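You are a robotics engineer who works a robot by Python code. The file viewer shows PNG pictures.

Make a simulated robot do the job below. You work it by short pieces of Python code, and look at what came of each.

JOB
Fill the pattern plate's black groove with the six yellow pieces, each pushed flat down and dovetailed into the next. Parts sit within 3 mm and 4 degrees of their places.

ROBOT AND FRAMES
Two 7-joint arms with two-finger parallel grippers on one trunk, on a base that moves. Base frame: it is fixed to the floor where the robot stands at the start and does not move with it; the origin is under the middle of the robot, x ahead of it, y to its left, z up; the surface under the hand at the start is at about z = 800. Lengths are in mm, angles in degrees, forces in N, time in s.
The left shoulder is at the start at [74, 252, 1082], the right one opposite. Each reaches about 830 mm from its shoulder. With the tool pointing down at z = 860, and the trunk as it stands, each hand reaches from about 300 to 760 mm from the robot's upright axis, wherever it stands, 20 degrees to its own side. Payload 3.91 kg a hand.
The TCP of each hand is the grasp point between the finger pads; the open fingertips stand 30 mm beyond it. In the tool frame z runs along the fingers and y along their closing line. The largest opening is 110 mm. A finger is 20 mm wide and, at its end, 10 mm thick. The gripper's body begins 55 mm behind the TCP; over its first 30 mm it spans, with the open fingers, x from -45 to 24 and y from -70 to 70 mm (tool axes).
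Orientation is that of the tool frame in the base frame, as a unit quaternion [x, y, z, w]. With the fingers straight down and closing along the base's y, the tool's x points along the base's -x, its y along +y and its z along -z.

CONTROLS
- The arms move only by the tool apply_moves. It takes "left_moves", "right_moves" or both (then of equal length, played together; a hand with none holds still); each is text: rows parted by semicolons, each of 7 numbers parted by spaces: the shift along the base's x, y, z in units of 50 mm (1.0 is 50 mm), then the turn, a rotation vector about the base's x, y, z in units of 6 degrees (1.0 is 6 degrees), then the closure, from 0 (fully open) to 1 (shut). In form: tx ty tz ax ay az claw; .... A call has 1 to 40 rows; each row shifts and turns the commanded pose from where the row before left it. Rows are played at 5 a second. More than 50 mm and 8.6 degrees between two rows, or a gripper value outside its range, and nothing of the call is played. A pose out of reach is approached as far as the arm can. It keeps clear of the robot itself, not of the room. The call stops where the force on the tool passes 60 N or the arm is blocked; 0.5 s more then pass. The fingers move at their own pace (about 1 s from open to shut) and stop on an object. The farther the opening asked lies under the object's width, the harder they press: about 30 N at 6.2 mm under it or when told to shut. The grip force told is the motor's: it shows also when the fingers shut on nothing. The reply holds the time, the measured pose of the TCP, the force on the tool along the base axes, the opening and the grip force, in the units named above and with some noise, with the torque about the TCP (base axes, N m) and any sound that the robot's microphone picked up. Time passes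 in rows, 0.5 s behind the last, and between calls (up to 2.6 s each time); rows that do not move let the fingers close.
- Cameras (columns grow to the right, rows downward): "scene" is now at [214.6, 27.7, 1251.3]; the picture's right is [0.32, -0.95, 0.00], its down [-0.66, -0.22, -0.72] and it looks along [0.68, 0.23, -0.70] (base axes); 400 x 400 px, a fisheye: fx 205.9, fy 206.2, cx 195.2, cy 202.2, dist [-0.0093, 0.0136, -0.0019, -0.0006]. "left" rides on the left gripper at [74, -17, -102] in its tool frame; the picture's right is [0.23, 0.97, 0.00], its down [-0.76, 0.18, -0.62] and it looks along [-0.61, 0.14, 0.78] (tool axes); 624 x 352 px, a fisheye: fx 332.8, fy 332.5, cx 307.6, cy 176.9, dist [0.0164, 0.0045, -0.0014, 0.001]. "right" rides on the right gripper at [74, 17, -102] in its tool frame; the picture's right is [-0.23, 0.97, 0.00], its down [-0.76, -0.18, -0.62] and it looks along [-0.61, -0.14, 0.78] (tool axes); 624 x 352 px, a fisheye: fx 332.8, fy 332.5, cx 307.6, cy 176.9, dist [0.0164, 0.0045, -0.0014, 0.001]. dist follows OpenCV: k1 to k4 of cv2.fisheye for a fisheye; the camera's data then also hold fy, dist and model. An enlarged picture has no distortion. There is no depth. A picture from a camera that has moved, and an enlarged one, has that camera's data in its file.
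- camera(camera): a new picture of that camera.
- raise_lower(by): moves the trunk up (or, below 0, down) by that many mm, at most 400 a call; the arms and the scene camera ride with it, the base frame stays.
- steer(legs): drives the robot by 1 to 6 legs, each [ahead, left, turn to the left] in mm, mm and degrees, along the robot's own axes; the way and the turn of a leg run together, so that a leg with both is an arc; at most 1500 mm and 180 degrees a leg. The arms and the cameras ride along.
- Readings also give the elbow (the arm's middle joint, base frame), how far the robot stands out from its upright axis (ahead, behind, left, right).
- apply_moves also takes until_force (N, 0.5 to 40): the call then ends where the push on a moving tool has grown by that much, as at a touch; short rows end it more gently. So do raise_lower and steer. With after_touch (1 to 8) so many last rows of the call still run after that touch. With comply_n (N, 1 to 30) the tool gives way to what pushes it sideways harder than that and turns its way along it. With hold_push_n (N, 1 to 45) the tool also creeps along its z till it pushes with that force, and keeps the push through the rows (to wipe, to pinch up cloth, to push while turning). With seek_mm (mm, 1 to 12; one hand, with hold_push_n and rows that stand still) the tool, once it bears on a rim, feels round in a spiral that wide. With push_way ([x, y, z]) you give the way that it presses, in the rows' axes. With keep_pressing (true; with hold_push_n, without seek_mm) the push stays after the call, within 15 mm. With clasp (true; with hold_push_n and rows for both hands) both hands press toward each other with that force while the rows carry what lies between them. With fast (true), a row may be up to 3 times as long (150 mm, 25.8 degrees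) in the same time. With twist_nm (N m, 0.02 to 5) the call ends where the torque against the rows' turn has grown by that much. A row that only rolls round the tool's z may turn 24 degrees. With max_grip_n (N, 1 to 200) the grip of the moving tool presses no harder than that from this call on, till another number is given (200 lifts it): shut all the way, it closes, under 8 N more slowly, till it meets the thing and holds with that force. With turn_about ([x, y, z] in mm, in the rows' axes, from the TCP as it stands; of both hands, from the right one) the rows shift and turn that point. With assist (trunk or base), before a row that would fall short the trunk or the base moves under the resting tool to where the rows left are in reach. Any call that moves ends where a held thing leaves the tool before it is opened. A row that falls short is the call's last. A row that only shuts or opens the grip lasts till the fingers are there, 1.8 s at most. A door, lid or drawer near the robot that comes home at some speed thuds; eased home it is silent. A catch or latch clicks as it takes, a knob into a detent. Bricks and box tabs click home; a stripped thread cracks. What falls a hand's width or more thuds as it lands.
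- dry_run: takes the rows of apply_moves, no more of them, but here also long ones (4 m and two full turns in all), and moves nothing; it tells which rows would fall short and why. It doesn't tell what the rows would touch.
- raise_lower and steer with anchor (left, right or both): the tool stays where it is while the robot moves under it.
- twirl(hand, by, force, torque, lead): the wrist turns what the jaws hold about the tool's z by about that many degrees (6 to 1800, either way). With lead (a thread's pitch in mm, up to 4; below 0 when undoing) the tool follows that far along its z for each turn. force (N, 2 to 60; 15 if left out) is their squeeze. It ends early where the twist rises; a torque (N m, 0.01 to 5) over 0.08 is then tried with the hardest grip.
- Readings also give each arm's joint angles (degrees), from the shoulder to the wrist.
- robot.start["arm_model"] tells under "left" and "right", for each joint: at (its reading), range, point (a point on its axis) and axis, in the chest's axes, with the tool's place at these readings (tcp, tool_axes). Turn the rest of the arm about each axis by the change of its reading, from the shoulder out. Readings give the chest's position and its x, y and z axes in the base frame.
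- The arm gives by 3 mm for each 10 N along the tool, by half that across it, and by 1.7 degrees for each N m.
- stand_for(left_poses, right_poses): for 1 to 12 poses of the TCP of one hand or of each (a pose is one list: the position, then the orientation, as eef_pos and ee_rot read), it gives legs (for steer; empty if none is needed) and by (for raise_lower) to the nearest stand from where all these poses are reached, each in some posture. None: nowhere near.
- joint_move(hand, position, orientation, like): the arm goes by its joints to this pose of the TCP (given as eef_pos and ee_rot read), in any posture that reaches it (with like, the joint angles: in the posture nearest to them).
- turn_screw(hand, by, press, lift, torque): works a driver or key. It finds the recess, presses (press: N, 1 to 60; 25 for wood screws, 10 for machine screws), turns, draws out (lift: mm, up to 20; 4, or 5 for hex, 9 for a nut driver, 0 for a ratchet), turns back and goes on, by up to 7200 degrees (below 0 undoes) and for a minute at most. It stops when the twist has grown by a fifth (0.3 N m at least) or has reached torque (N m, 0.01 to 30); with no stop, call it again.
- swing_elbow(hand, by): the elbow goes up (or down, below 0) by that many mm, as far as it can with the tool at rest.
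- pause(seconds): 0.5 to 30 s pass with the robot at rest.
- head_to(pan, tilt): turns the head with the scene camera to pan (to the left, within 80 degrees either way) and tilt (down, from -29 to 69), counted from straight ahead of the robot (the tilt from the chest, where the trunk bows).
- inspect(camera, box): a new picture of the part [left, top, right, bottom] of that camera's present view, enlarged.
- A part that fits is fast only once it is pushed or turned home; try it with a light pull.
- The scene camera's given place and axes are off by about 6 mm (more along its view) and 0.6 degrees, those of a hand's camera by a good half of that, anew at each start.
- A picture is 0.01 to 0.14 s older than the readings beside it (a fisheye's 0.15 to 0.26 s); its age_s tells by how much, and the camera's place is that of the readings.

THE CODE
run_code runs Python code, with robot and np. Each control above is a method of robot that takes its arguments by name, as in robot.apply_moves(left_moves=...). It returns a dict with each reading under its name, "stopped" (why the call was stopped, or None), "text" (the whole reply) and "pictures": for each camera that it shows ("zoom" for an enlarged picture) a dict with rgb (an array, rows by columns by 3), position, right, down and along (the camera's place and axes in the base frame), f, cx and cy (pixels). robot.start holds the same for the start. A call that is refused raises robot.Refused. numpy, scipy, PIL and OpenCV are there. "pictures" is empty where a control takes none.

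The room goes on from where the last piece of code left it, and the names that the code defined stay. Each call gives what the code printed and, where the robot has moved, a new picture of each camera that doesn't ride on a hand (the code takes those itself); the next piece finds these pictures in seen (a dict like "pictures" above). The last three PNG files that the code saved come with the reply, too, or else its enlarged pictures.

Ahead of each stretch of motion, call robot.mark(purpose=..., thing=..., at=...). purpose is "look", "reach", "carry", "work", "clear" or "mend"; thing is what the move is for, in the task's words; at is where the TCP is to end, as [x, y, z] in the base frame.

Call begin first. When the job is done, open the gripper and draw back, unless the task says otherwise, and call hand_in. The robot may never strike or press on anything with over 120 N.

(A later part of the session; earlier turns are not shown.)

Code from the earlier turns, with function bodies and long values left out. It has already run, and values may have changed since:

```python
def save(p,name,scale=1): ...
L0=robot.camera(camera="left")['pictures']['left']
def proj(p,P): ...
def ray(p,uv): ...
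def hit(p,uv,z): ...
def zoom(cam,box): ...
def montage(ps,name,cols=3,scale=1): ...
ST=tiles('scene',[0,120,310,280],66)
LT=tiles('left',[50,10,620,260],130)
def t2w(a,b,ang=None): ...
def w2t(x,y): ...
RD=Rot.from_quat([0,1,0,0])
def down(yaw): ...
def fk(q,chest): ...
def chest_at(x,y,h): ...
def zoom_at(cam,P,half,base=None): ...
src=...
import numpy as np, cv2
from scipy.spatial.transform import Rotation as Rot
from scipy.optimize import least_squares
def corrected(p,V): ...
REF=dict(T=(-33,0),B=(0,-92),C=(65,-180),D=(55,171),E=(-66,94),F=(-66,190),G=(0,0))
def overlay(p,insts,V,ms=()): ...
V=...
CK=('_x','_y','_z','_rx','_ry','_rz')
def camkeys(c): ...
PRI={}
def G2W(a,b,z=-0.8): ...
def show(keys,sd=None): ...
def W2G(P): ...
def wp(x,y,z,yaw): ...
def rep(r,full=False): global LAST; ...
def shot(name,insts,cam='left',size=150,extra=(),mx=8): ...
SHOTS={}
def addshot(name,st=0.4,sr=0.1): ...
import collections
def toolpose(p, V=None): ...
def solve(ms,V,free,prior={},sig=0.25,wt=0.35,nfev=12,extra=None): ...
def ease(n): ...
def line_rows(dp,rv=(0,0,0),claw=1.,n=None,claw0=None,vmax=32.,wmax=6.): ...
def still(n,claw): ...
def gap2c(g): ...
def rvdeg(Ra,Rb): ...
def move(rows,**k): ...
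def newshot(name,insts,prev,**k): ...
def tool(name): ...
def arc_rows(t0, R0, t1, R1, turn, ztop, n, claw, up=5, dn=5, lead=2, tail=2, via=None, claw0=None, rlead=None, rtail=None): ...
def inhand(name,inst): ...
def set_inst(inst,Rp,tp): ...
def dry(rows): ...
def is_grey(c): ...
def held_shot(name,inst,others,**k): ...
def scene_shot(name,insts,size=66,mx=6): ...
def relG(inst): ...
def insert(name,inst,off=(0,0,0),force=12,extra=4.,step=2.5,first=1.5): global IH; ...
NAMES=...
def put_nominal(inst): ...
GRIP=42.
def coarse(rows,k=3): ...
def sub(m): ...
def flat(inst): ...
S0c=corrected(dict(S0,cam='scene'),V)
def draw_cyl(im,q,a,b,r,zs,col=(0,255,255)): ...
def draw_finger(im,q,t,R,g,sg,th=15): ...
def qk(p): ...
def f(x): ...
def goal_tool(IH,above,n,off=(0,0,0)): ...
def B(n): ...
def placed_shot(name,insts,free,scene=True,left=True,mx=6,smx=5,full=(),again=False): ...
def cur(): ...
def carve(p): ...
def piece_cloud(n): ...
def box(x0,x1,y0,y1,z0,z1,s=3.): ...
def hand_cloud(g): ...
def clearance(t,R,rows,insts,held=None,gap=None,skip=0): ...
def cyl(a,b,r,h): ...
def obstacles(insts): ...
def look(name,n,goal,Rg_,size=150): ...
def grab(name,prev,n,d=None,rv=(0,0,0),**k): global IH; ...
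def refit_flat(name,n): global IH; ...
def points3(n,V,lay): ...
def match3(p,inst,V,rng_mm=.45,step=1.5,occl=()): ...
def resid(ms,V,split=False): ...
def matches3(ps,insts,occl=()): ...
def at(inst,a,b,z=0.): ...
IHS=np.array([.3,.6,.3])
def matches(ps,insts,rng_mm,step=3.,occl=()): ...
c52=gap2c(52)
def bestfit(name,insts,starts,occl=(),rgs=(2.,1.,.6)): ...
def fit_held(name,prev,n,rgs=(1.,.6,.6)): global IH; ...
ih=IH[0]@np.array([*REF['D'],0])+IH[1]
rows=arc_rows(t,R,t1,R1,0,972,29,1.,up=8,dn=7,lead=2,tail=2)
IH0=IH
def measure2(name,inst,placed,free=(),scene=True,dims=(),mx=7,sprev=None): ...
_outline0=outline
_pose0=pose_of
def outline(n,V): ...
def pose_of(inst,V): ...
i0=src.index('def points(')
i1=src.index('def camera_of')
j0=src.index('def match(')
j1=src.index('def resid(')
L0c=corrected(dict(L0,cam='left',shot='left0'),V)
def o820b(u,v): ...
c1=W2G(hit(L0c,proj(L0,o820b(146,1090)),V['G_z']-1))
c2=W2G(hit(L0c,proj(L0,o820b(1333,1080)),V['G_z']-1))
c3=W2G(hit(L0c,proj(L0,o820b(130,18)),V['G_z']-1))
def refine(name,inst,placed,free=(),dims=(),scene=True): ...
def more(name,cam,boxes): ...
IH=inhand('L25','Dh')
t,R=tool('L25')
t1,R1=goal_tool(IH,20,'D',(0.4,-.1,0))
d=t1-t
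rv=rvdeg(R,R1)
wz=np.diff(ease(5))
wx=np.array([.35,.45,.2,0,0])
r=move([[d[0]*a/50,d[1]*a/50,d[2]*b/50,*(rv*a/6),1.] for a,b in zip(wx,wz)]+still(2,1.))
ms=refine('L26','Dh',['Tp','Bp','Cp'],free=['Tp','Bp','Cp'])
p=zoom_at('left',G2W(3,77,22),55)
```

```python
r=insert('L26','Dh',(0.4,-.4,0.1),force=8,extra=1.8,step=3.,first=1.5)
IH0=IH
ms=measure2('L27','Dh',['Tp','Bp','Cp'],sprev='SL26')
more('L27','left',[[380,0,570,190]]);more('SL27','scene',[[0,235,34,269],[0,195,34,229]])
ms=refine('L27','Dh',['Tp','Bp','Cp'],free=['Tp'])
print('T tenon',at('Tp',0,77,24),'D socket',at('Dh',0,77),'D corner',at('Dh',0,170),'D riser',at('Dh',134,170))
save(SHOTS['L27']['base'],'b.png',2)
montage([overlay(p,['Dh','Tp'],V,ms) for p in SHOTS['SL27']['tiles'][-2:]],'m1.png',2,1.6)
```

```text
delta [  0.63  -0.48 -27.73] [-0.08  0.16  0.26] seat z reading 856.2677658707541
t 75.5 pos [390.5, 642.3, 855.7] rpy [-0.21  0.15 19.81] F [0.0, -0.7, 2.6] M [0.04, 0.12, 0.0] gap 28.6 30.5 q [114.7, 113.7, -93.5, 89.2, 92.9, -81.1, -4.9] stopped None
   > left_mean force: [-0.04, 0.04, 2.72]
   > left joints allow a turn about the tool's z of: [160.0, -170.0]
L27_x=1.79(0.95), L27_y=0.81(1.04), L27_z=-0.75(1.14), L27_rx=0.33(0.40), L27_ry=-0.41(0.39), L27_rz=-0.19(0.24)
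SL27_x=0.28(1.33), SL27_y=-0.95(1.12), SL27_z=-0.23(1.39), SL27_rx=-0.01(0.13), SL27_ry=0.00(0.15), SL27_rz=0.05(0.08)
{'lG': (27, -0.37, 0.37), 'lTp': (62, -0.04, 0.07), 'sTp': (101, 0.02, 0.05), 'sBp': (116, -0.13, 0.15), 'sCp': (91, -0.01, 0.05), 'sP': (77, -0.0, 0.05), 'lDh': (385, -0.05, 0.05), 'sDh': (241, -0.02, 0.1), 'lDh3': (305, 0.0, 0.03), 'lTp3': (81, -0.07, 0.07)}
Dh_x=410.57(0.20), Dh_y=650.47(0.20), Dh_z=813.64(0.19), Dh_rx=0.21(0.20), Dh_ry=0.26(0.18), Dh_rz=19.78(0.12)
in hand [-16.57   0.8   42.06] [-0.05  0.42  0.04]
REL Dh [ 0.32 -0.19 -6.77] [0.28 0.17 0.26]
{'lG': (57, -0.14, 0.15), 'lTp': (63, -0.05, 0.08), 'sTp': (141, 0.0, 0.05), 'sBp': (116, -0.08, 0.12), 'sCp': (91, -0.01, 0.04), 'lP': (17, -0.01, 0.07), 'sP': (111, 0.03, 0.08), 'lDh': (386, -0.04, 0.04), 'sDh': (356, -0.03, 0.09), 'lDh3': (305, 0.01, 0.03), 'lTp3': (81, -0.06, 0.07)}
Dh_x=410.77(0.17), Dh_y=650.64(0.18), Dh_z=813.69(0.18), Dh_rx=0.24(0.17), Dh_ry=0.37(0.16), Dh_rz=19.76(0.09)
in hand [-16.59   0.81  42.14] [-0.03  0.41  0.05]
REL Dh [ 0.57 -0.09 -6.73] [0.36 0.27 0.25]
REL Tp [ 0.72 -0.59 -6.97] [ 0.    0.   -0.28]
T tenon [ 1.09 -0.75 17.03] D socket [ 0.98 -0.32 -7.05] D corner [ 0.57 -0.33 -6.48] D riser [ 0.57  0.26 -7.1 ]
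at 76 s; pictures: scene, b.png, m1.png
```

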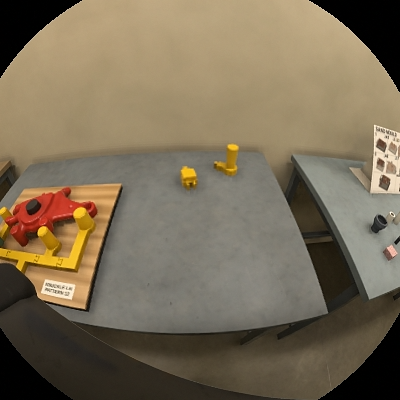

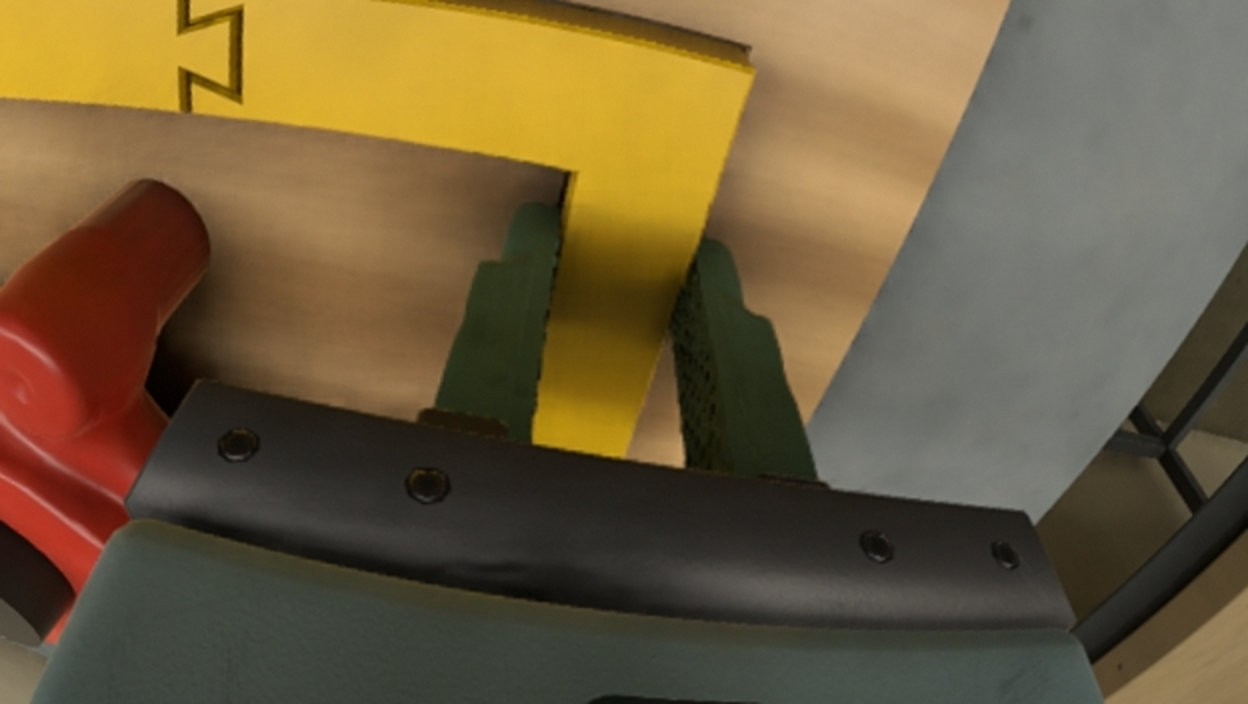

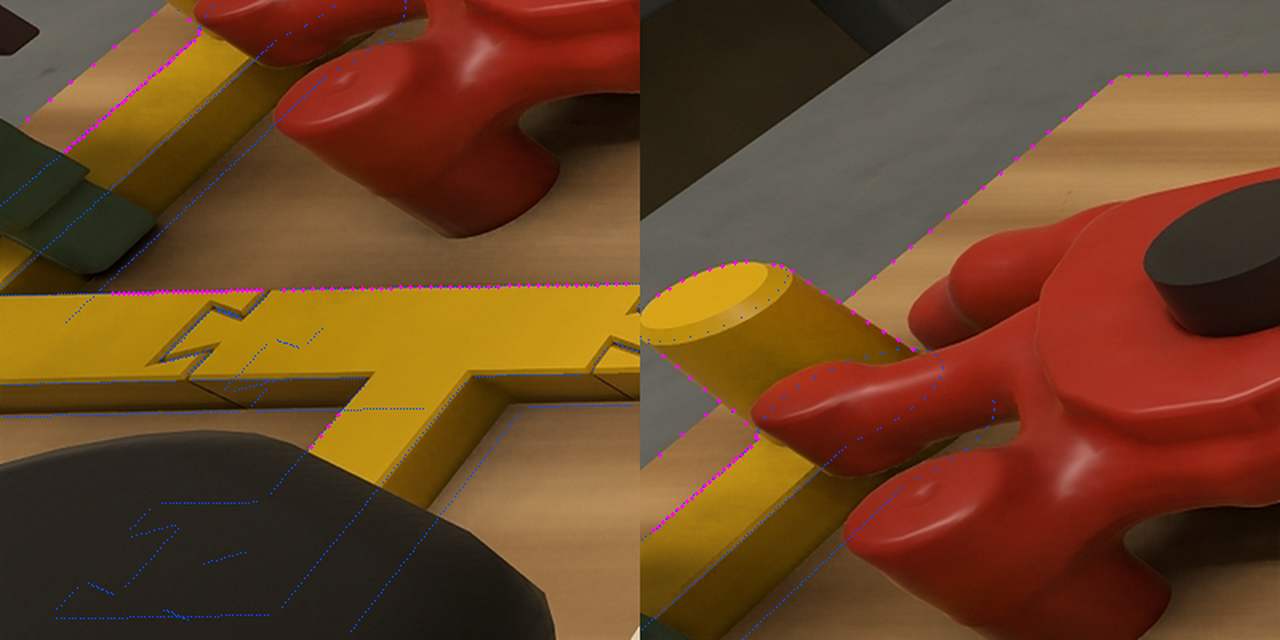

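```python
set_inst('Dp',*pose_of('Dh',V));flat('Dp')
gF=np.array([V['F_x'],V['F_y'],V['zt']+95]);gE=np.array([V['E_x'],V['E_y'],V['zt']+GRIP])
PS=[wp(*gE,V['E_rz']-90),wp(*G2W(*REF['E'])[:2],856,V['G_rz']-90),wp(*gF,V['F_rz']-90),wp(*G2W(*REF['F'])[:2],910,V['G_rz']-90)]
r=robot.stand_for(left_poses=PS);print(r['legs'],r['by'])
for x,y in [(1030,20),(1050,0),(1060,-40),(1070,-80),(1060,60),(1080,0)]:
    for extra in ([PS[3]],[wp(800,-600,950,0)]):
        r=robot.stand_for(left_poses=[wp(x,y,890,0)]+(extra if extra[0][1]>0 else []),**({} if extra[0][1]>0 else dict(right_poses=[wp(x-20,y-500,950,0)])));print(x,y,r['legs'],r['by'],w2t(*(np.array(r['legs'][0][:2])+[160,-78])).round() if r['legs'] else None)
for st in [(335,-180,0),(353,-184,4),(365,-200,5),(385,-228,0)]:
    CH=chest_at(*st);print(st,w2t(*st[:2]).round())
    for nm,P,q in zip(('Epick','Eplace','Fpick','Fplace'),PS,([115,30,-90,80,85,-90,90],[115,135,-90,80,85,-90,-120],[115,10,-90,50,85,-90,120],[115,125,-90,50,85,-90,-120])):
        def f(qq):
            a,R_,pts=fk(qq,CH);return np.r_[a-P[:3],200*Rot.from_matrix(R_@Rot.from_quat(P[3:]).as_matrix().T).as_rotvec(),.02*(qq[0]-115)]
        s=least_squares(f,q);print('  ',nm,s.x.round(),round(np.linalg.norm(s.fun[:6]),1))
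montage([zoom('scene',[200,260,340,400]),zoom('scene',[280,240,400,360])],'m1.png',2,1.6)
```

```text
[[150.0, 0.0, 0.0], [0.0, 0.0, -15.0]] 0.0
1030 20 [[150.0, 0.0, 0.0], [0.0, 0.0, -15.0]] 0.0 [ 268. -175.]
1030 20 None None None
1050 0 [[225.0, 75.0, 0.0], [0.0, 0.0, -15.0]] 100.0 [ 363. -128.]
1050 0 None None None
1060 -40 [[75.0, 75.0, 0.0], [0.0, 0.0, -60.0]] 0.0 [221. -79.]
1060 -40 None None None
1070 -80 [[75.0, 75.0, 0.0], [0.0, 0.0, -60.0]] 0.0 [221. -79.]
1070 -80 None None None
1060 60 [[225.0, 75.0, 0.0], [0.0, 0.0, -15.0]] 100.0 [ 363. -128.]
1060 60 None None None
1080 0 [[75.0, 75.0, 0.0], [0.0, 0.0, -60.0]] 0.0 [221. -79.]
1080 0 None None None
(335, -180, 0) [ 258. -279.]
   Epick [115.  50. -90.  87.  86. -85.  70.] 0.0
   Eplace [ 115.  145.  -98.   96.   94.  -79. -121.] 0.0
   Fpick [115.  18. -75.  50.  77. -96. 112.] 0.0
   Fplace [ 115.  134.  -89.   66.   95.  -89. -138.] 0.0
(353, -184, 4) [ 274. -289.]
   Epick [115.  46. -90.  87.  86. -86.  70.] 0.0
   Eplace [ 115.  141.  -97.   96.   94.  -79. -121.] 0.0
   Fpick [115.  14. -75.  50.  77. -96. 112.] 0.0
   Fplace [ 115.  130.  -88.   66.   95.  -89. -138.] 0.0
(365, -200, 5) [ 280. -308.]
   Epick [115.  47. -90.  89.  86. -85.  69.] 0.0
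   Eplace [ 115.  139.  -97.   91.   94.  -79. -124.] 0.0
   Fpick [115.  17. -76.  55.  78. -96. 113.] 0.0
   Fplace [ 115.  126.  -88.   60.   94.  -89. -142.] 0.0
(385, -228, 0) [ 290. -341.]
   Epick [115.  62. -91.  98.  86. -84.  69.] 0.0
   Eplace [ 115.  142.  -99.   79.   97.  -79. -134.] 0.0
   Fpick [115.  34. -79.  72.  83. -96. 119.] 0.0
   Fplace [ 115.  123.  -90.   36.   96.  -90. -158.] 0.0
at 76 s; pictures: scene, m1.png
```

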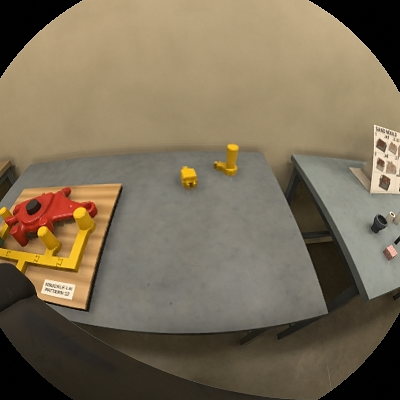

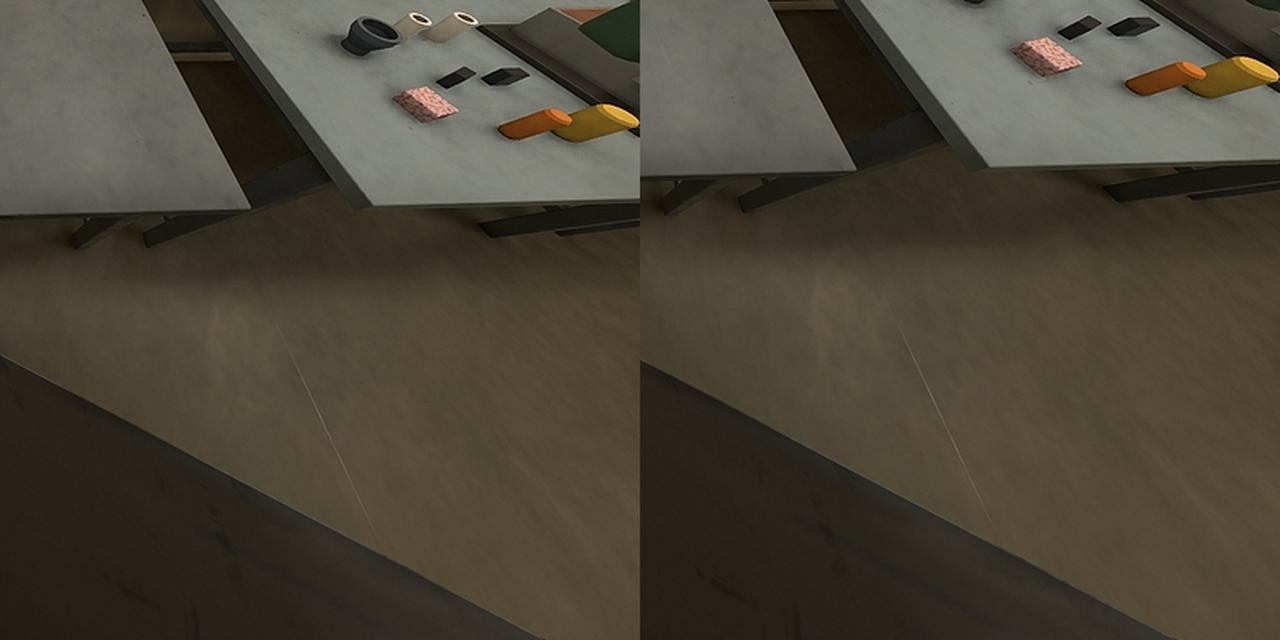

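```python
t,R=tool('L27');t1=G2W(-50,70,150);R1=down(22).as_matrix()
robot.mark(purpose="clear",thing=NAMES['D'],at=list(map(float,t1)))
r=move([[0,0,0,0,0,0,c52],[0,0,2/50,0,0,0,c52],[0,0,0,0,0,0,c52]]+arc_rows(t,R,t1,R1,0,t1[2],9,c52,up=7,dn=1,lead=2,tail=0)+still(2,c52))
PLACED=['Tp','Bp','Cp','Dp']
def survey(name,placed,scene=True,full=False,mx=9,sprev=None,new=True,dims=()):
    if new:
        addshot(name,2.,.5);shot(name,['G']+placed,size=140,mx=mx)
        if scene:
            scene_shot('S'+name,['G']+placed,size=50,mx=6)
            if sprev:
                for k in CK: V['S'+name+k]=V[sprev+k]
    names=[name]+(['S'+name] if scene else [])
    for nm in names:
        for rg in (3,1.5,.8):
            ms=[sub(m) for m in matches(SHOTS[nm]['tiles'],['G']+placed,rg,3.,placed)];ms=[m for m in ms if len(m['idx'])];sd=solve(ms,V,camkeys(nm),PRI,sig=max(.25,rg/4))
        show(sd,sd)
    tl=sum([SHOTS[nm]['tiles'] for nm in names],[]);fr=sum([camkeys(nm) for nm in names],[])+[i+k for i in placed for k in (CK if full else ('_x','_y','_rz'))]+list(dims)
    pri=dict(PRI);pri.update({i+k:(V[i+k],3. if full else .5) for i in placed for k in CK});pri.update({k:(V[k],.3) for k in dims})
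    for it in range(2):
        ms=matches(tl,['G']+placed,.7,3.,placed)+matches(tl,['P'],.8,8.,placed)
        ms=[sub(m) if m['p']['cam']=='scene' else m for m in ms];ms=[m for m in ms if len(m['idx'])]+matches3(tl,placed,placed);sd=solve(ms,V,fr,pri)
    rs=resid(ms,V,True);d=collections.defaultdict(list)
    for m,x in zip(ms,rs): d[m['p']['cam'][0]+m['inst']+('3' if m.get('k3') else '')]+=list(x)
    print({k:(len(x),round(float(np.median(x)),2),round(float(np.median(np.abs(x))),2)) for k,x in d.items()});show(dims,sd)
    for i in placed: print('REL',i,*relG(i),np.array([sd.get(k,0) for k in camkeys(i)]))
    return ms
ms=survey('L28',PLACED,sprev='SL27');print('T socket',at('Tp',-65,38,24))
save(SHOTS['L28']['base'],'b.png',2)
```

```text
turn 2.2 maxstep 35.2 mm 0.4 deg
t 79.5 pos [341.1, 518.4, 970.6] rpy [-0.43  0.2  22.15] F [-0.1, -0.4, -0.3] M [-0.02, 0.0, 0.0] gap 51.6 0.0 q [112.7, 130.3, -72.9, 120.2, 100.6, -96.6, 13.4] stopped None
   > left_mean force: [0.22, -0.29, -0.37]
   > left joints allow a turn about the tool's z of: [180.0, -160.0]
L28_x=1.87(0.40), L28_y=-0.35(0.38), L28_z=0.78(0.27), L28_rx=0.38(0.07), L28_ry=-0.10(0.09), L28_rz=-0.08(0.03)
SL28_x=0.17(0.96), SL28_y=-1.01(0.33), SL28_z=-1.30(0.96), SL28_rx=0.08(0.06), SL28_ry=-0.02(0.10), SL28_rz=0.03(0.04)
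{'lTp': (210, -0.05, 0.1), 'lBp': (313, 0.02, 0.08), 'lCp': (314, 0.09, 0.1), 'lG': (265, -0.09, 0.12), 'lDp': (248, 0.03, 0.09), 'sTp': (135, -0.03, 0.06), 'sBp': (103, -0.05, 0.11), 'sDp': (149, -0.02, 0.06), 'sCp': (120, 0.03, 0.09), 'sG': (1, -2.44, 2.44), 'lP': (80, 0.05, 0.07), 'sP': (57, 0.02, 0.05), 'lTp3': (298, -0.03, 0.07), 'lBp3': (328, -0.03, 0.04), 'lCp3': (363, -0.01, 0.02), 'lDp3': (329, -0.05, 0.06)}

REL Tp [ 0.63 -0.34 -6.97] [ 0.    0.   -0.18] [0.12 0.14 0.   0.   0.   0.07]
REL Bp [ 0.44 -0.31 -6.97] [0.   0.   0.05] [0.16 0.14 0.   0.   0.   0.08]
REL Cp [ 0.41 -0.11 -6.97] [0.   0.   0.19] [0.21 0.15 0.   0.   0.   0.07]
REL Dp [ 0.22  0.08 -6.97] [0.   0.   0.35] [0.11 0.12 0.   0.   0.   0.06]
T socket [ 0.75 -0.23 17.03]
at 80 s; pictures: scene, b.png
```

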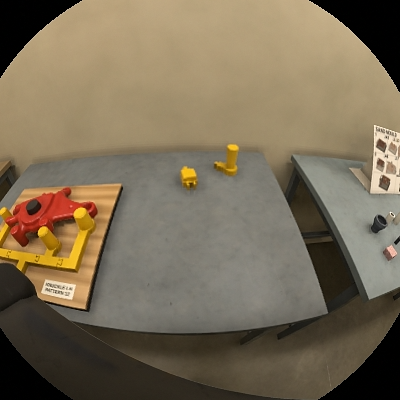

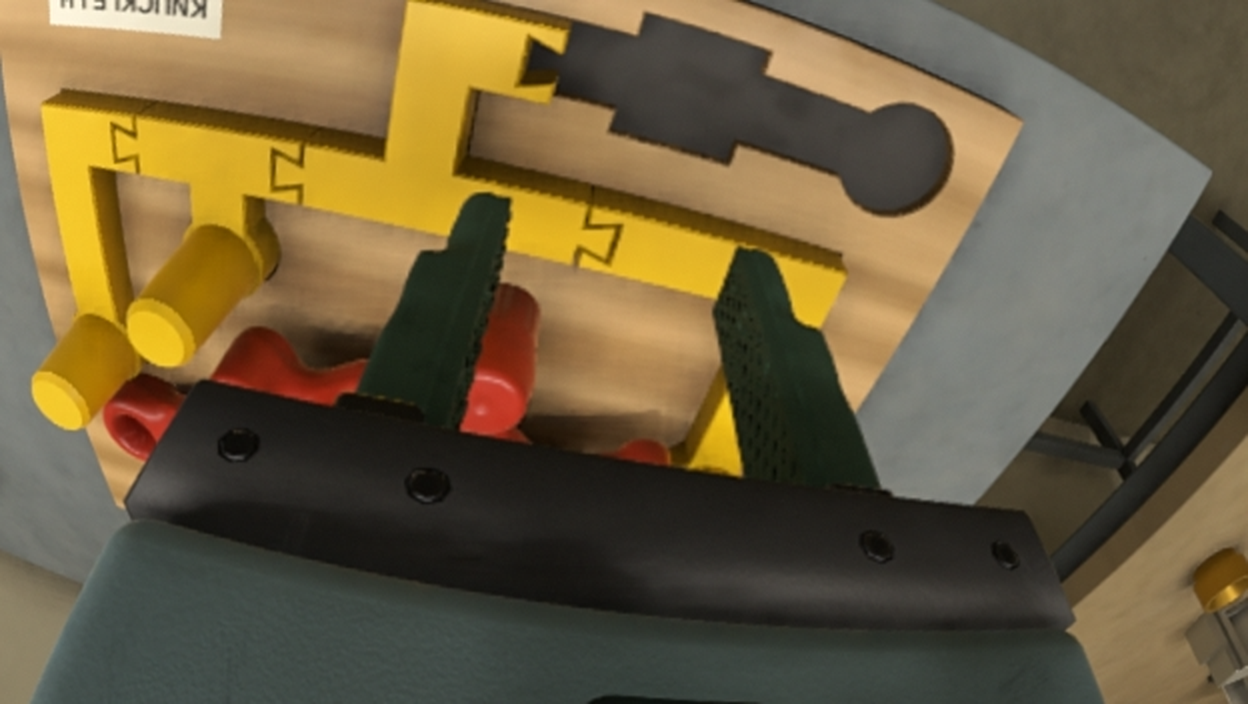

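```python
Sc=corrected(SHOTS['SL28']['base'],V)
foot=hit(Sc,(371,193),V['zt']);d=ray(Sc,(373,126));top=Sc['position']+d*np.linalg.norm((foot-Sc['position'])[:2])/np.linalg.norm(d[:2]);print('sign',foot,top)
assert np.hypot(foot[0]-793,foot[1]+447)>200 or top[2]<1090
robot.mark(purpose="reach",thing=NAMES['E'],at=list(map(float,gE)))
r=robot.steer(legs=[[199,-132,6]]);rep(r,True)
```

```text
sign [1118.99 -631.13  797.51] [1188.8  -529.19 1067.7 ]
clock: 85.5
left_eef_pos: [439.5, 444.6, 971.1]
left_ee_rot: [-0.228, 0.974, -0.007, -0.002]
left_force: [0.1, -1.1, 1.3]
left_moment: [0.04, 0.01, 0.01]
left_finger_gap: 51.6
left_finger_force: 0.0
left_joint angles: [112.6, 130.2, -73.0, 119.9, 100.8, -96.7, 13.2]
left_elbow: [152.5, 347.3, 1117.6]
right_eef_pos: [722.3, -425.2, 1154.8]
right_ee_rot: [-0.037, 0.999, 0.0, 0.001]
right_force: [-0.7, -0.2, 0.0]
right_moment: [-0.01, -0.01, -0.01]
right_finger_gap: 109.6
right_finger_force: 0.1
right_joint angles: [153.7, 56.9, -82.5, 109.8, -58.8, 115.2, -118.6]
right_elbow: [587.5, -659.3, 1202.8]
trunk travel left (down, up): [-348.0, 166.0]
robot x, y, heading: [304.4, -168.0, 4.3]
stands out: [448.0, 307.0, 661.0, 585.0]
chest position: [361.3, -162.1, 1093.2]
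chest axes: [[0.856, 0.0639, -0.5131], [-0.0745, 0.9972, 0.0], [0.5116, 0.0382, 0.8584]]
head pan, tilt: [18.8, 44.2]
stops so far: 1
stopped in leg 1: the robot was blocked (the scanner: something stands in the base's way); the commanded pose is now the measured one
at 86 s; pictures: scene
```

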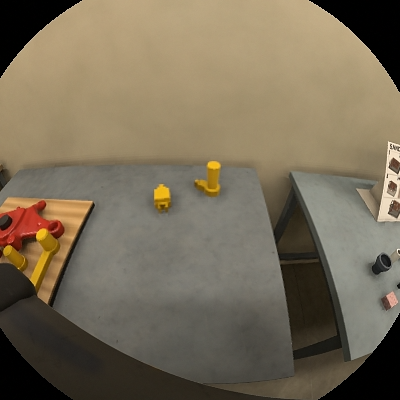

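```python
s=scene_shot('S29',['E','F','Bp','Cp'],size=44,mx=6)
ms=bestfit('S29',['E','F','Bp','Cp','P'],[(0,0,0),(-2,0,0),(2,0,0)],occl=PLACED+['E','F'],rgs=(3,1.5,.7))
Sc=corrected(SHOTS['S29']['base'],V)
for uv in [(293,377),(345,360),(200,382)]: print(w2t(*hit(Sc,uv,V['zt'])[:2]))
r=robot.stand_for(left_poses=[wp(*gF,V['F_rz']),wp(*G2W(*REF['F'])[:2],910,V['G_rz'])]);print(r['legs'],r['by'])
RE,tE=pose_of('E',V);gE=RE@np.array([V['aL'],V['bE']-5,0])+tE;gE[2]=V['zt']+GRIP;R1=down(V['E_rz']-90).as_matrix()
t,R=cur();t1=np.array([gE[0],gE[1],905]);c72=gap2c(72)
rows=arc_rows(t,R,t1,R1,5,t[2],18,c72,up=1,dn=8,lead=0,tail=0,claw0=c52)+still(2,c72)
IHe=(R1.T@RE,R1.T@(tE-gE));t2,R2=goal_tool(IHe,30,'E');print(gE,t2)
rows2=arc_rows(gE,R1,t2,R2,-102,930,27,1.,up=6,dn=6,lead=2,tail=1,via=(-75,-40))
dry(coarse(rows)+[[0,0,-1.3,0,0,0,.5]]+coarse(rows2)+[[0,0,-.75,0,0,0,1]])
clearance(t,R,rows+line_rows(gE-t1,claw=c72,n=4),['E','F']+PLACED)
clearance(gE,R1,rows2,['F']+PLACED,('E',IHe),49.4)
montage([overlay(p,['E','F','Cp','Bp'],V) for p in s[:6]],'m1.png',3,1.2)
```

```text
393 644 [ 0.05 -1.6   0.91 -0.05  0.14  0.03]
390 644 [ 0.01 -1.68  0.81 -0.04  0.13  0.03]
390 644 [-0.04 -1.65  0.8  -0.04  0.13  0.02]
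S29_x=0.05(0.78), S29_y=-1.60(0.62), S29_z=0.91(0.60), S29_rx=-0.05(0.07), S29_ry=0.14(0.06), S29_rz=0.03(0.05)
0.11764521350889995
[ 416.91 -487.45]
[ 425.97 -625.13]
[ 419.99 -297.74]
[[75.0, 150.0, 0.0], [0.0, 0.0, -30.0]] 100.0
turn 5.7 maxstep 44.6 mm 0.4 deg
[907.96 147.16 839.51] [324.02 534.28 892.41]
turn -102.5 maxstep 47.7 mm 4.9 deg
every row is in reach
{('hand', 'Bp'): (39.6, 4), ('hand', 'E'): (11.3, 22)}
{('hand', 'Cp'): (14.8, 13), ('piece', 'Cp'): (18.8, 13), ('piece', 'Bp'): (8.4, 16), ('hand', 'Bp'): (0.4, 16), ('piece', 'Tp'): (13.0, 26), ('piece', 'Dp'): (29.3, 26), ('hand', 'Tp'): (30.4, 26), ('hand', 'Dp'): (28.2, 26), ('piece', 'plate'): (30.0, 26)}
at 86 s; pictures: scene, m1.png
```

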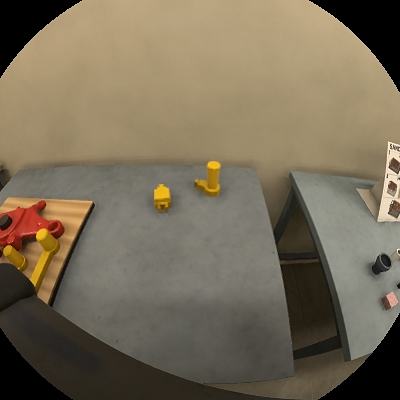

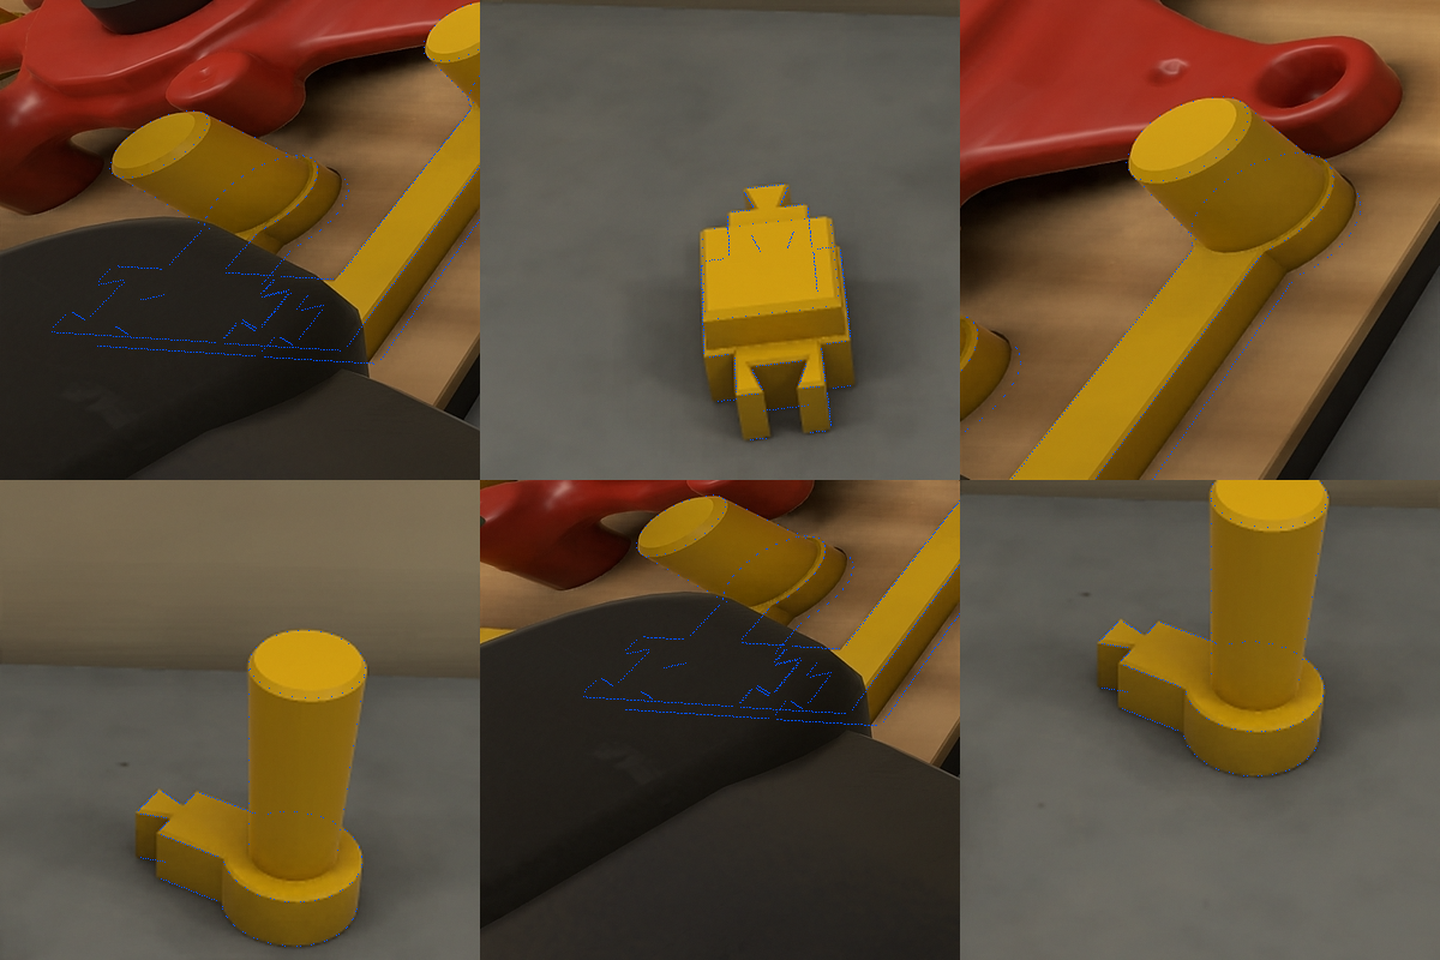

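```python
print('foot',hit(corrected(SHOTS['SL28']['base'],V),(241,339),0),hit(S0c,(262,322),0))
r=move(rows)
addshot('L30',2.5,.5);s=shot('L30','E',size=110,mx=4,extra=[[V['F_x'],V['F_y'],V['zt']+20]]*3)
ms=bestfit('L30','E',[(0,0,0),(-2,-1,0),(2,0,0),(0,-2,-1)],rgs=(2.5,1.2,.6))
t,R=tool('L30');print('to go',gE-t,rvdeg(R,R1))
save(SHOTS['L30']['base'],'b.png',1.5);montage([overlay(p,'EF',V,ms) for p in s[:4]],'m1.png',2,.9)
```

```text
foot [ 613.33 -249.23    0.  ] [ 582.15 -274.11    0.  ]
t 89.6 pos [908.2, 146.3, 906.1] rpy [ 0.14  0.08 31.8 ] F [-0.4, 0.0, 0.0] M [-0.02, -0.01, 0.03] gap 72.8 0.1 q [111.6, 34.8, -71.0, 72.6, 78.5, -100.9, 63.0] stopped None
   > left_mean force: [0.03, 0.15, -0.08]
   > left joints allow a turn about the tool's z of: [230.0, -110.0]
   > stops so far: 1
142 178 [-0.53 -3.59 -0.41 -0.17 -0.01  0.16]
142 178 [-0.53 -3.57 -0.38 -0.17 -0.01  0.15]
59 96 [ 3.52 -0.95 -1.92 -0.02 -0.22  0.03]
143 179 [-0.53 -3.59 -0.41 -0.17 -0.01  0.16]
L30_x=-0.07(1.01), L30_y=-3.92(1.18), L30_z=0.16(0.73), L30_rx=-0.14(0.36), L30_ry=0.13(0.30), L30_rz=0.19(0.11)
0.1604093311884005
to go [  1.34   3.78 -66.73] [-0.08 -0.31  0.11]
at 90 s; pictures: scene, b.png, m1.png
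```

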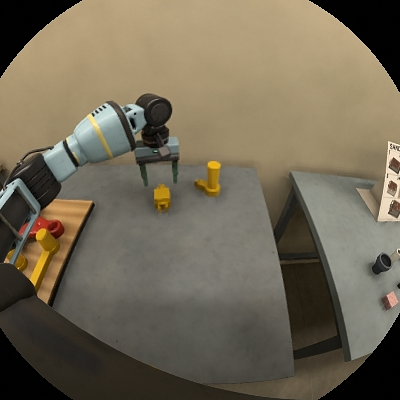

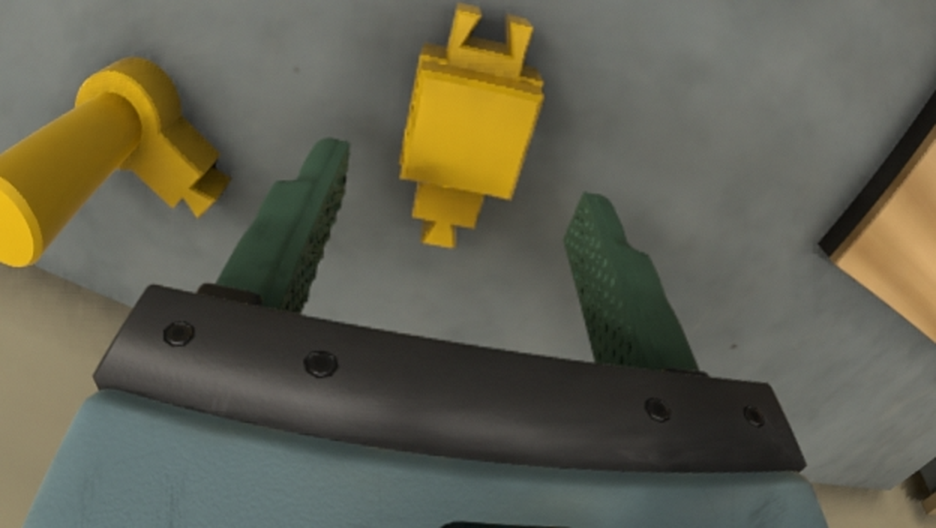

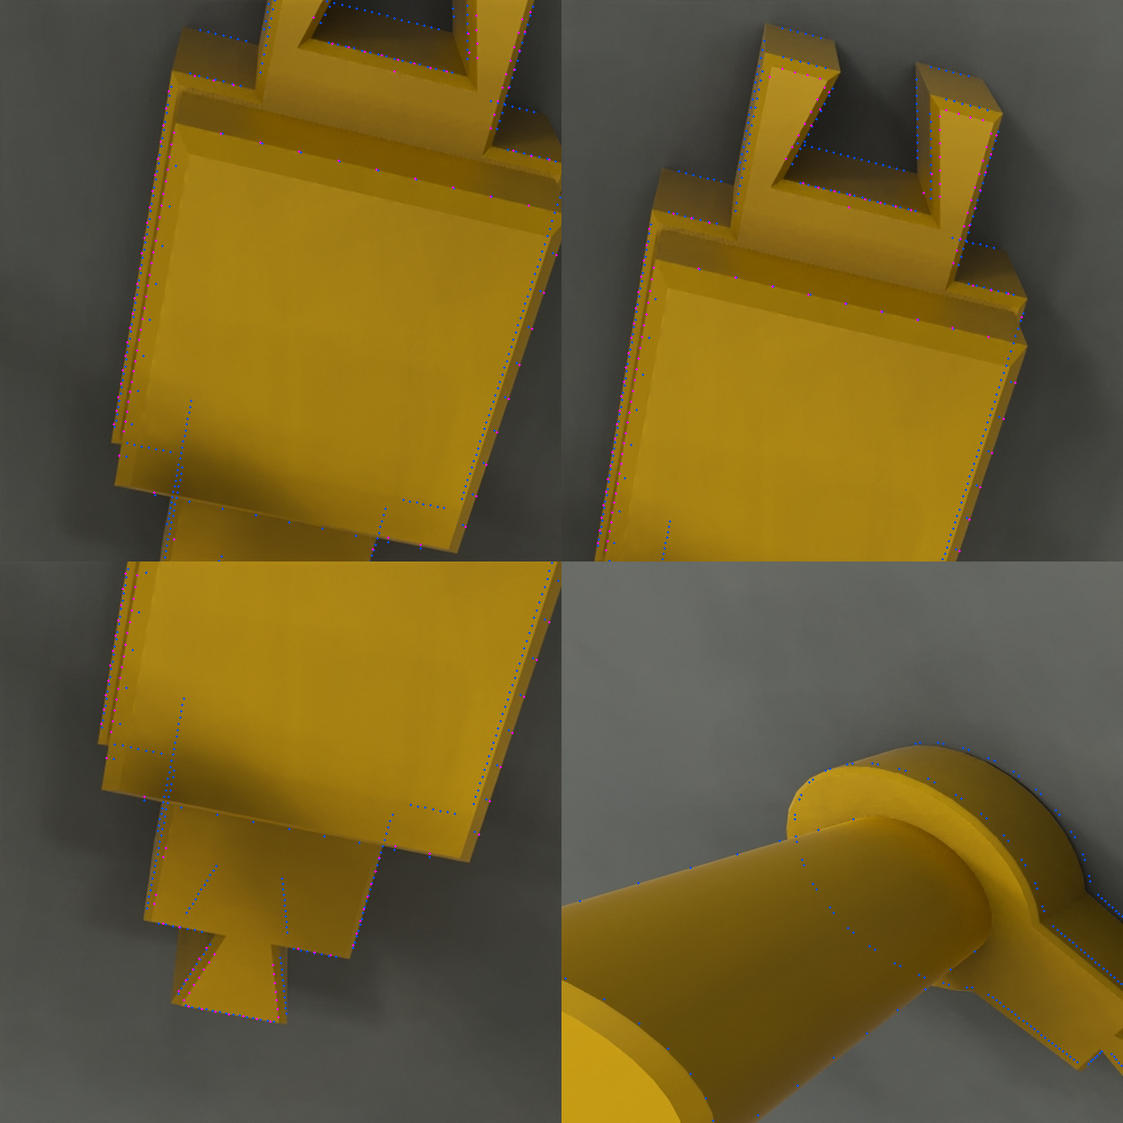

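```python
more('L30','left',[[0,20,170,190]])
ED=['uE','vE','hE','E0','E1','kcF'];FD=['F0','k0F','k1F','hF']
V['uE']=23.
def local_bundle(shots,insts,dims,free_inst=(),rgs=(1.5,.8,.5)):
    pri=dict(PRI);pri.update({k:(V[k],1.) for k in dims});pri.update({i+k:(V[i+k],1.5) for i in free_inst for k in ('_x','_y','_rz')})
    tl=sum([SHOTS[n]['tiles'] for n in shots],[]);fr=sum([camkeys(n) for n in shots],[])+list(dims)+[i+k for i in free_inst for k in ('_x','_y','_rz')]
    for j,rg in enumerate(rgs):
        ms=matches(tl,insts,rg,1.5,insts);ms=[sub(m) if m['p']['cam']=='scene' or rg>1 else m for m in ms];ms=[m for m in ms if len(m['idx'])]+(matches3(tl,insts) if rg<1 else [])
        sd=solve(ms,V,fr,pri,sig=max(.25,rg/4))
    r=resid(ms,V);print(len(r),np.median(abs(r)));show(sd,sd);return ms
ms=local_bundle(['L30','S29','S15'],'EF',ED+FD,'EF')
RE,tE=pose_of('E',V);gE=RE@np.array([V['aL'],V['bE']-5,0])+tE;gE[2]=V['zt']+GRIP;R1=down(V['E_rz']-90).as_matrix()
t,R=tool('L30');print('to go',gE-t,rvdeg(R,R1))
montage([overlay(p,'EF',V,ms) for p in SHOTS['L30']['tiles'][1:5]],'m1.png',2,.9)
assert np.abs((gE-t)[:2]).max()<6
r=move(line_rows(gE-t,rvdeg(R,R1)*.6,c72,n=5)+still(2,c72))
s=newshot('L31','E','L30',size=150,mx=5);ms=bestfit('L31','E',[[V['L30'+k] for k in CK[:3]],(0,-1,0),(-1,-2,1)])
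t,R=tool('L31');print('to go',gE-t,rvdeg(R,R1))
save(SHOTS['L31']['base'],'b.png',1.5)
```

```text
1208 0.0646484092524727
L30_x=1.36(0.88), L30_y=-4.10(0.96), L30_z=-0.83(0.49), L30_rx=0.25(0.17), L30_ry=0.52(0.18), L30_rz=0.05(0.15), S29_x=0.49(1.19), S29_y=-0.49(1.40), S29_z=0.14(1.32), S29_rx=-0.06(0.11), S29_ry=0.12(0.12), S29_rz=0.02(0.14), S15_x=-0.33(0.80), S15_y=0.24(0.87), S15_z=0.63(0.86), S15_rx=-0.02(0.09), S15_ry=0.05(0.07), S15_rz=0.11(0.10), uE=22.72(0.15), vE=23.04(0.19), hE=40.43(0.53), E0=45.49(0.25), E1=139.73(0.16), kcF=2.53(0.61), F0=141.05(0.17), k0F=15.93(0.23), k1F=19.66(0.16), hF=108.34(0.46), E_x=905.45(0.82), E_y=145.08(0.84), E_rz=121.90(0.16), F_x=1011.01(0.87), F_y=21.03(0.89), F_rz=171.42(0.23)
to go [  0.68   4.13 -65.74] [-0.47 -0.7   0.11]
t 91.1 pos [908.4, 149.4, 840.6] rpy [-0.46 -0.34 32.27] F [0.0, -0.3, -0.2] M [0.01, 0.02, 0.0] gap 72.8 0.2 q [105.1, 35.2, -71.6, 72.1, 74.8, -94.1, 62.2] stopped None
   > left_mean force: [-0.08, 0.22, -0.11]
   > left joints allow a turn about the tool's z of: [230.0, -110.0]
   > stops so far: 1
164 196 [-0.96 -2.3  -1.14 -0.45  0.2   0.05]
77 113 [ 0.63 -1.14 -0.98 -0.28 -0.06 -0.1 ]
164 196 [-0.96 -2.3  -1.14 -0.45  0.2   0.05]
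L31_x=-0.96(0.44), L31_y=-2.35(0.48), L31_z=-1.23(0.41), L31_rx=-0.43(0.22), L31_ry=0.17(0.19), L31_rz=0.06(0.11)
0.052890744892617414
to go [ 0.53 -0.08  0.36] [ 0.52  0.18 -0.45]
at 91 s; pictures: scene, m1.png, b.png
```

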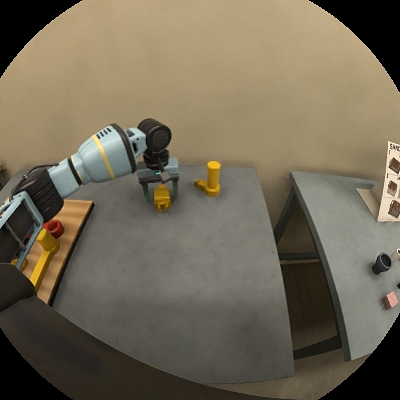

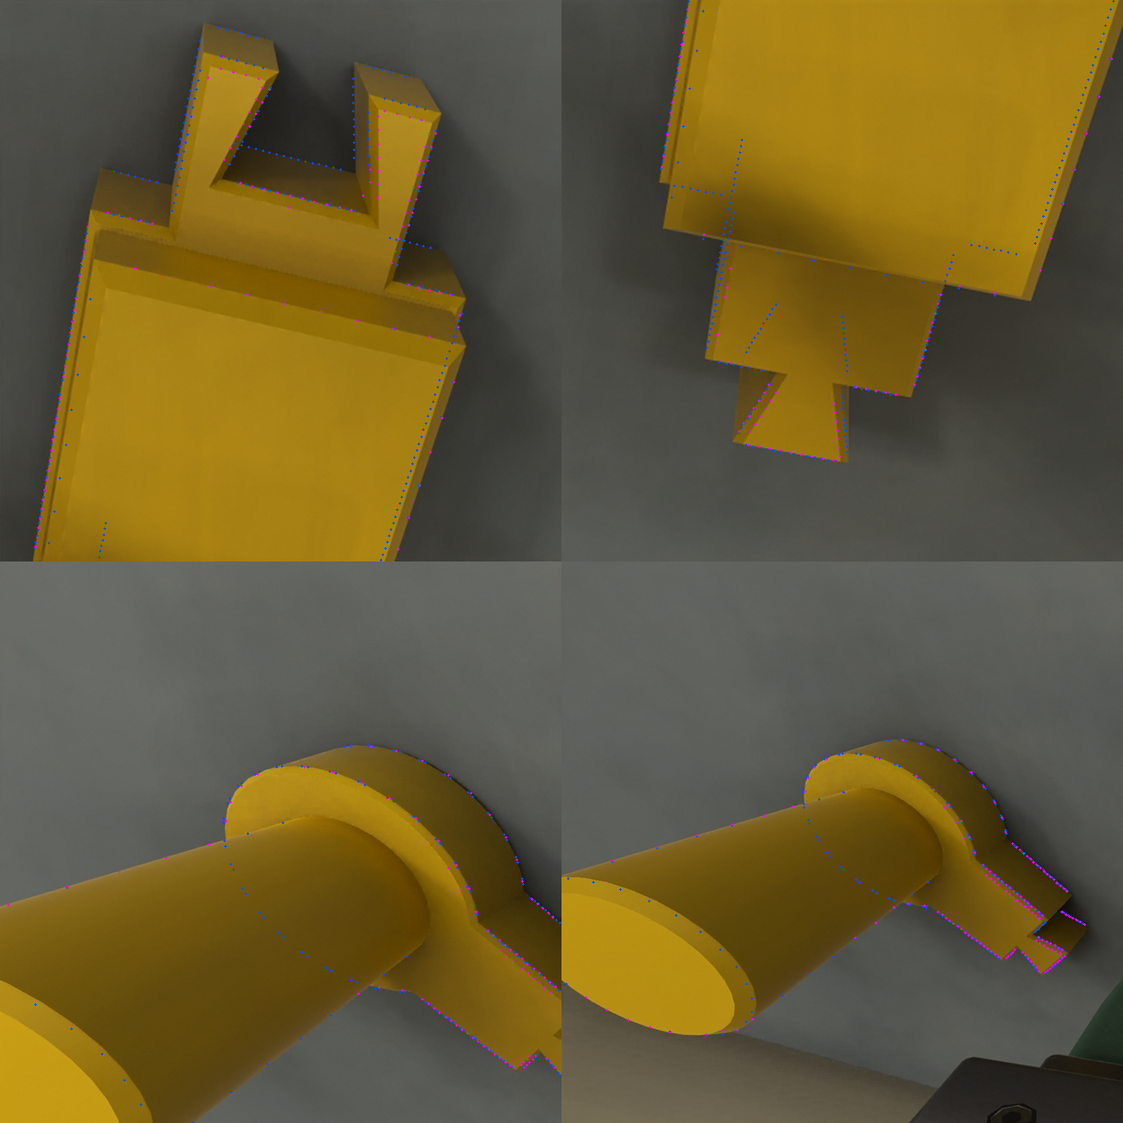

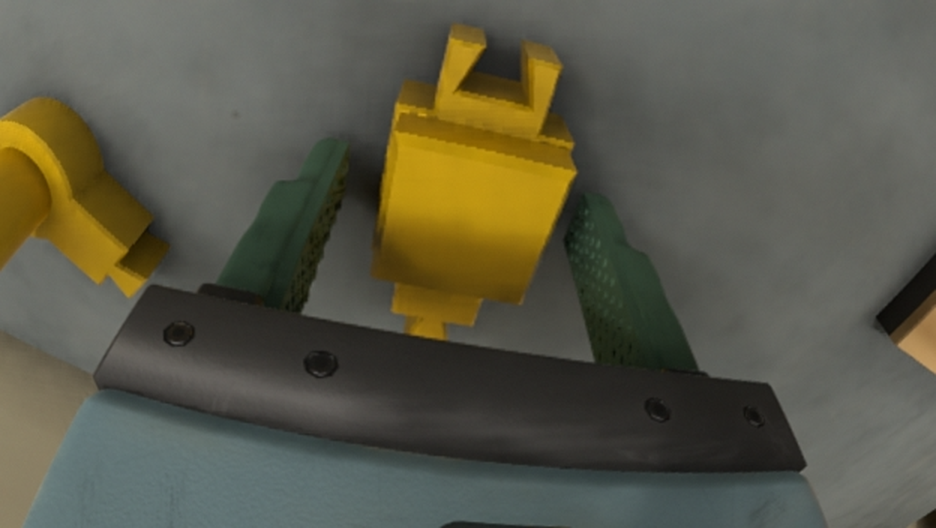

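```python
def grab2(name,prev,n,size=150,**k):
    r=move(still(1,1.),**k);newshot(name,n,prev,size=size,mx=5);ms=fit_held(name,prev,n);save(SHOTS[name]['base'],'b.png',1.5);return ms
ms=grab2('L32','L31','E')
t,R=tool('L32');t1,R1=goal_tool(IH,30,'E',(-2,0,0))
rows=arc_rows(t,R,t1,R1,-102,965,28,1.,up=8,dn=8,lead=2,tail=1,via=(-50,-30));dry(rows+line_rows([0,0,-38],n=2))
clearance(t,R,rows,['F']+PLACED,('E',IH),49.4)
```

```text
t 92.2 pos [908.4, 149.5, 840.7] rpy [-0.46 -0.34 32.27] F [-2.0, 0.2, -0.5] M [-0.03, -0.03, 0.0] gap 48.4 29.5 q [105.1, 35.2, -71.5, 72.2, 74.8, -94.0, 62.2] stopped None
   > left_mean force: [-0.01, 0.0, -0.02]
   > left joints allow a turn about the tool's z of: [230.0, -110.0]
   > stops so far: 1
Eh_x=905.06(0.15), Eh_y=145.29(0.16), Eh_z=797.42(0.32), Eh_rx=-0.07(0.18), Eh_ry=0.01(0.16), Eh_rz=121.87(0.11)
240 0.05064389503649519
in hand [ 3.58 -0.59 41.86] [  0.06  -0.53 -89.52]
turn -102.4 maxstep 43.2 mm 4.7 deg
every row is in reach
{('piece', 'Cp'): (35.5, 14), ('piece', 'Bp'): (25.5, 18), ('hand', 'Bp'): (35.0, 17), ('piece', 'Tp'): (13.0, 27), ('piece', 'Dp'): (31.1, 27), ('hand', 'Tp'): (31.4, 27), ('hand', 'Dp'): (29.2, 27), ('piece', 'plate'): (30.0, 27), ('hand', 'plate'): (39.5, 27)}
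at 92 s; pictures: scene, b.png
```

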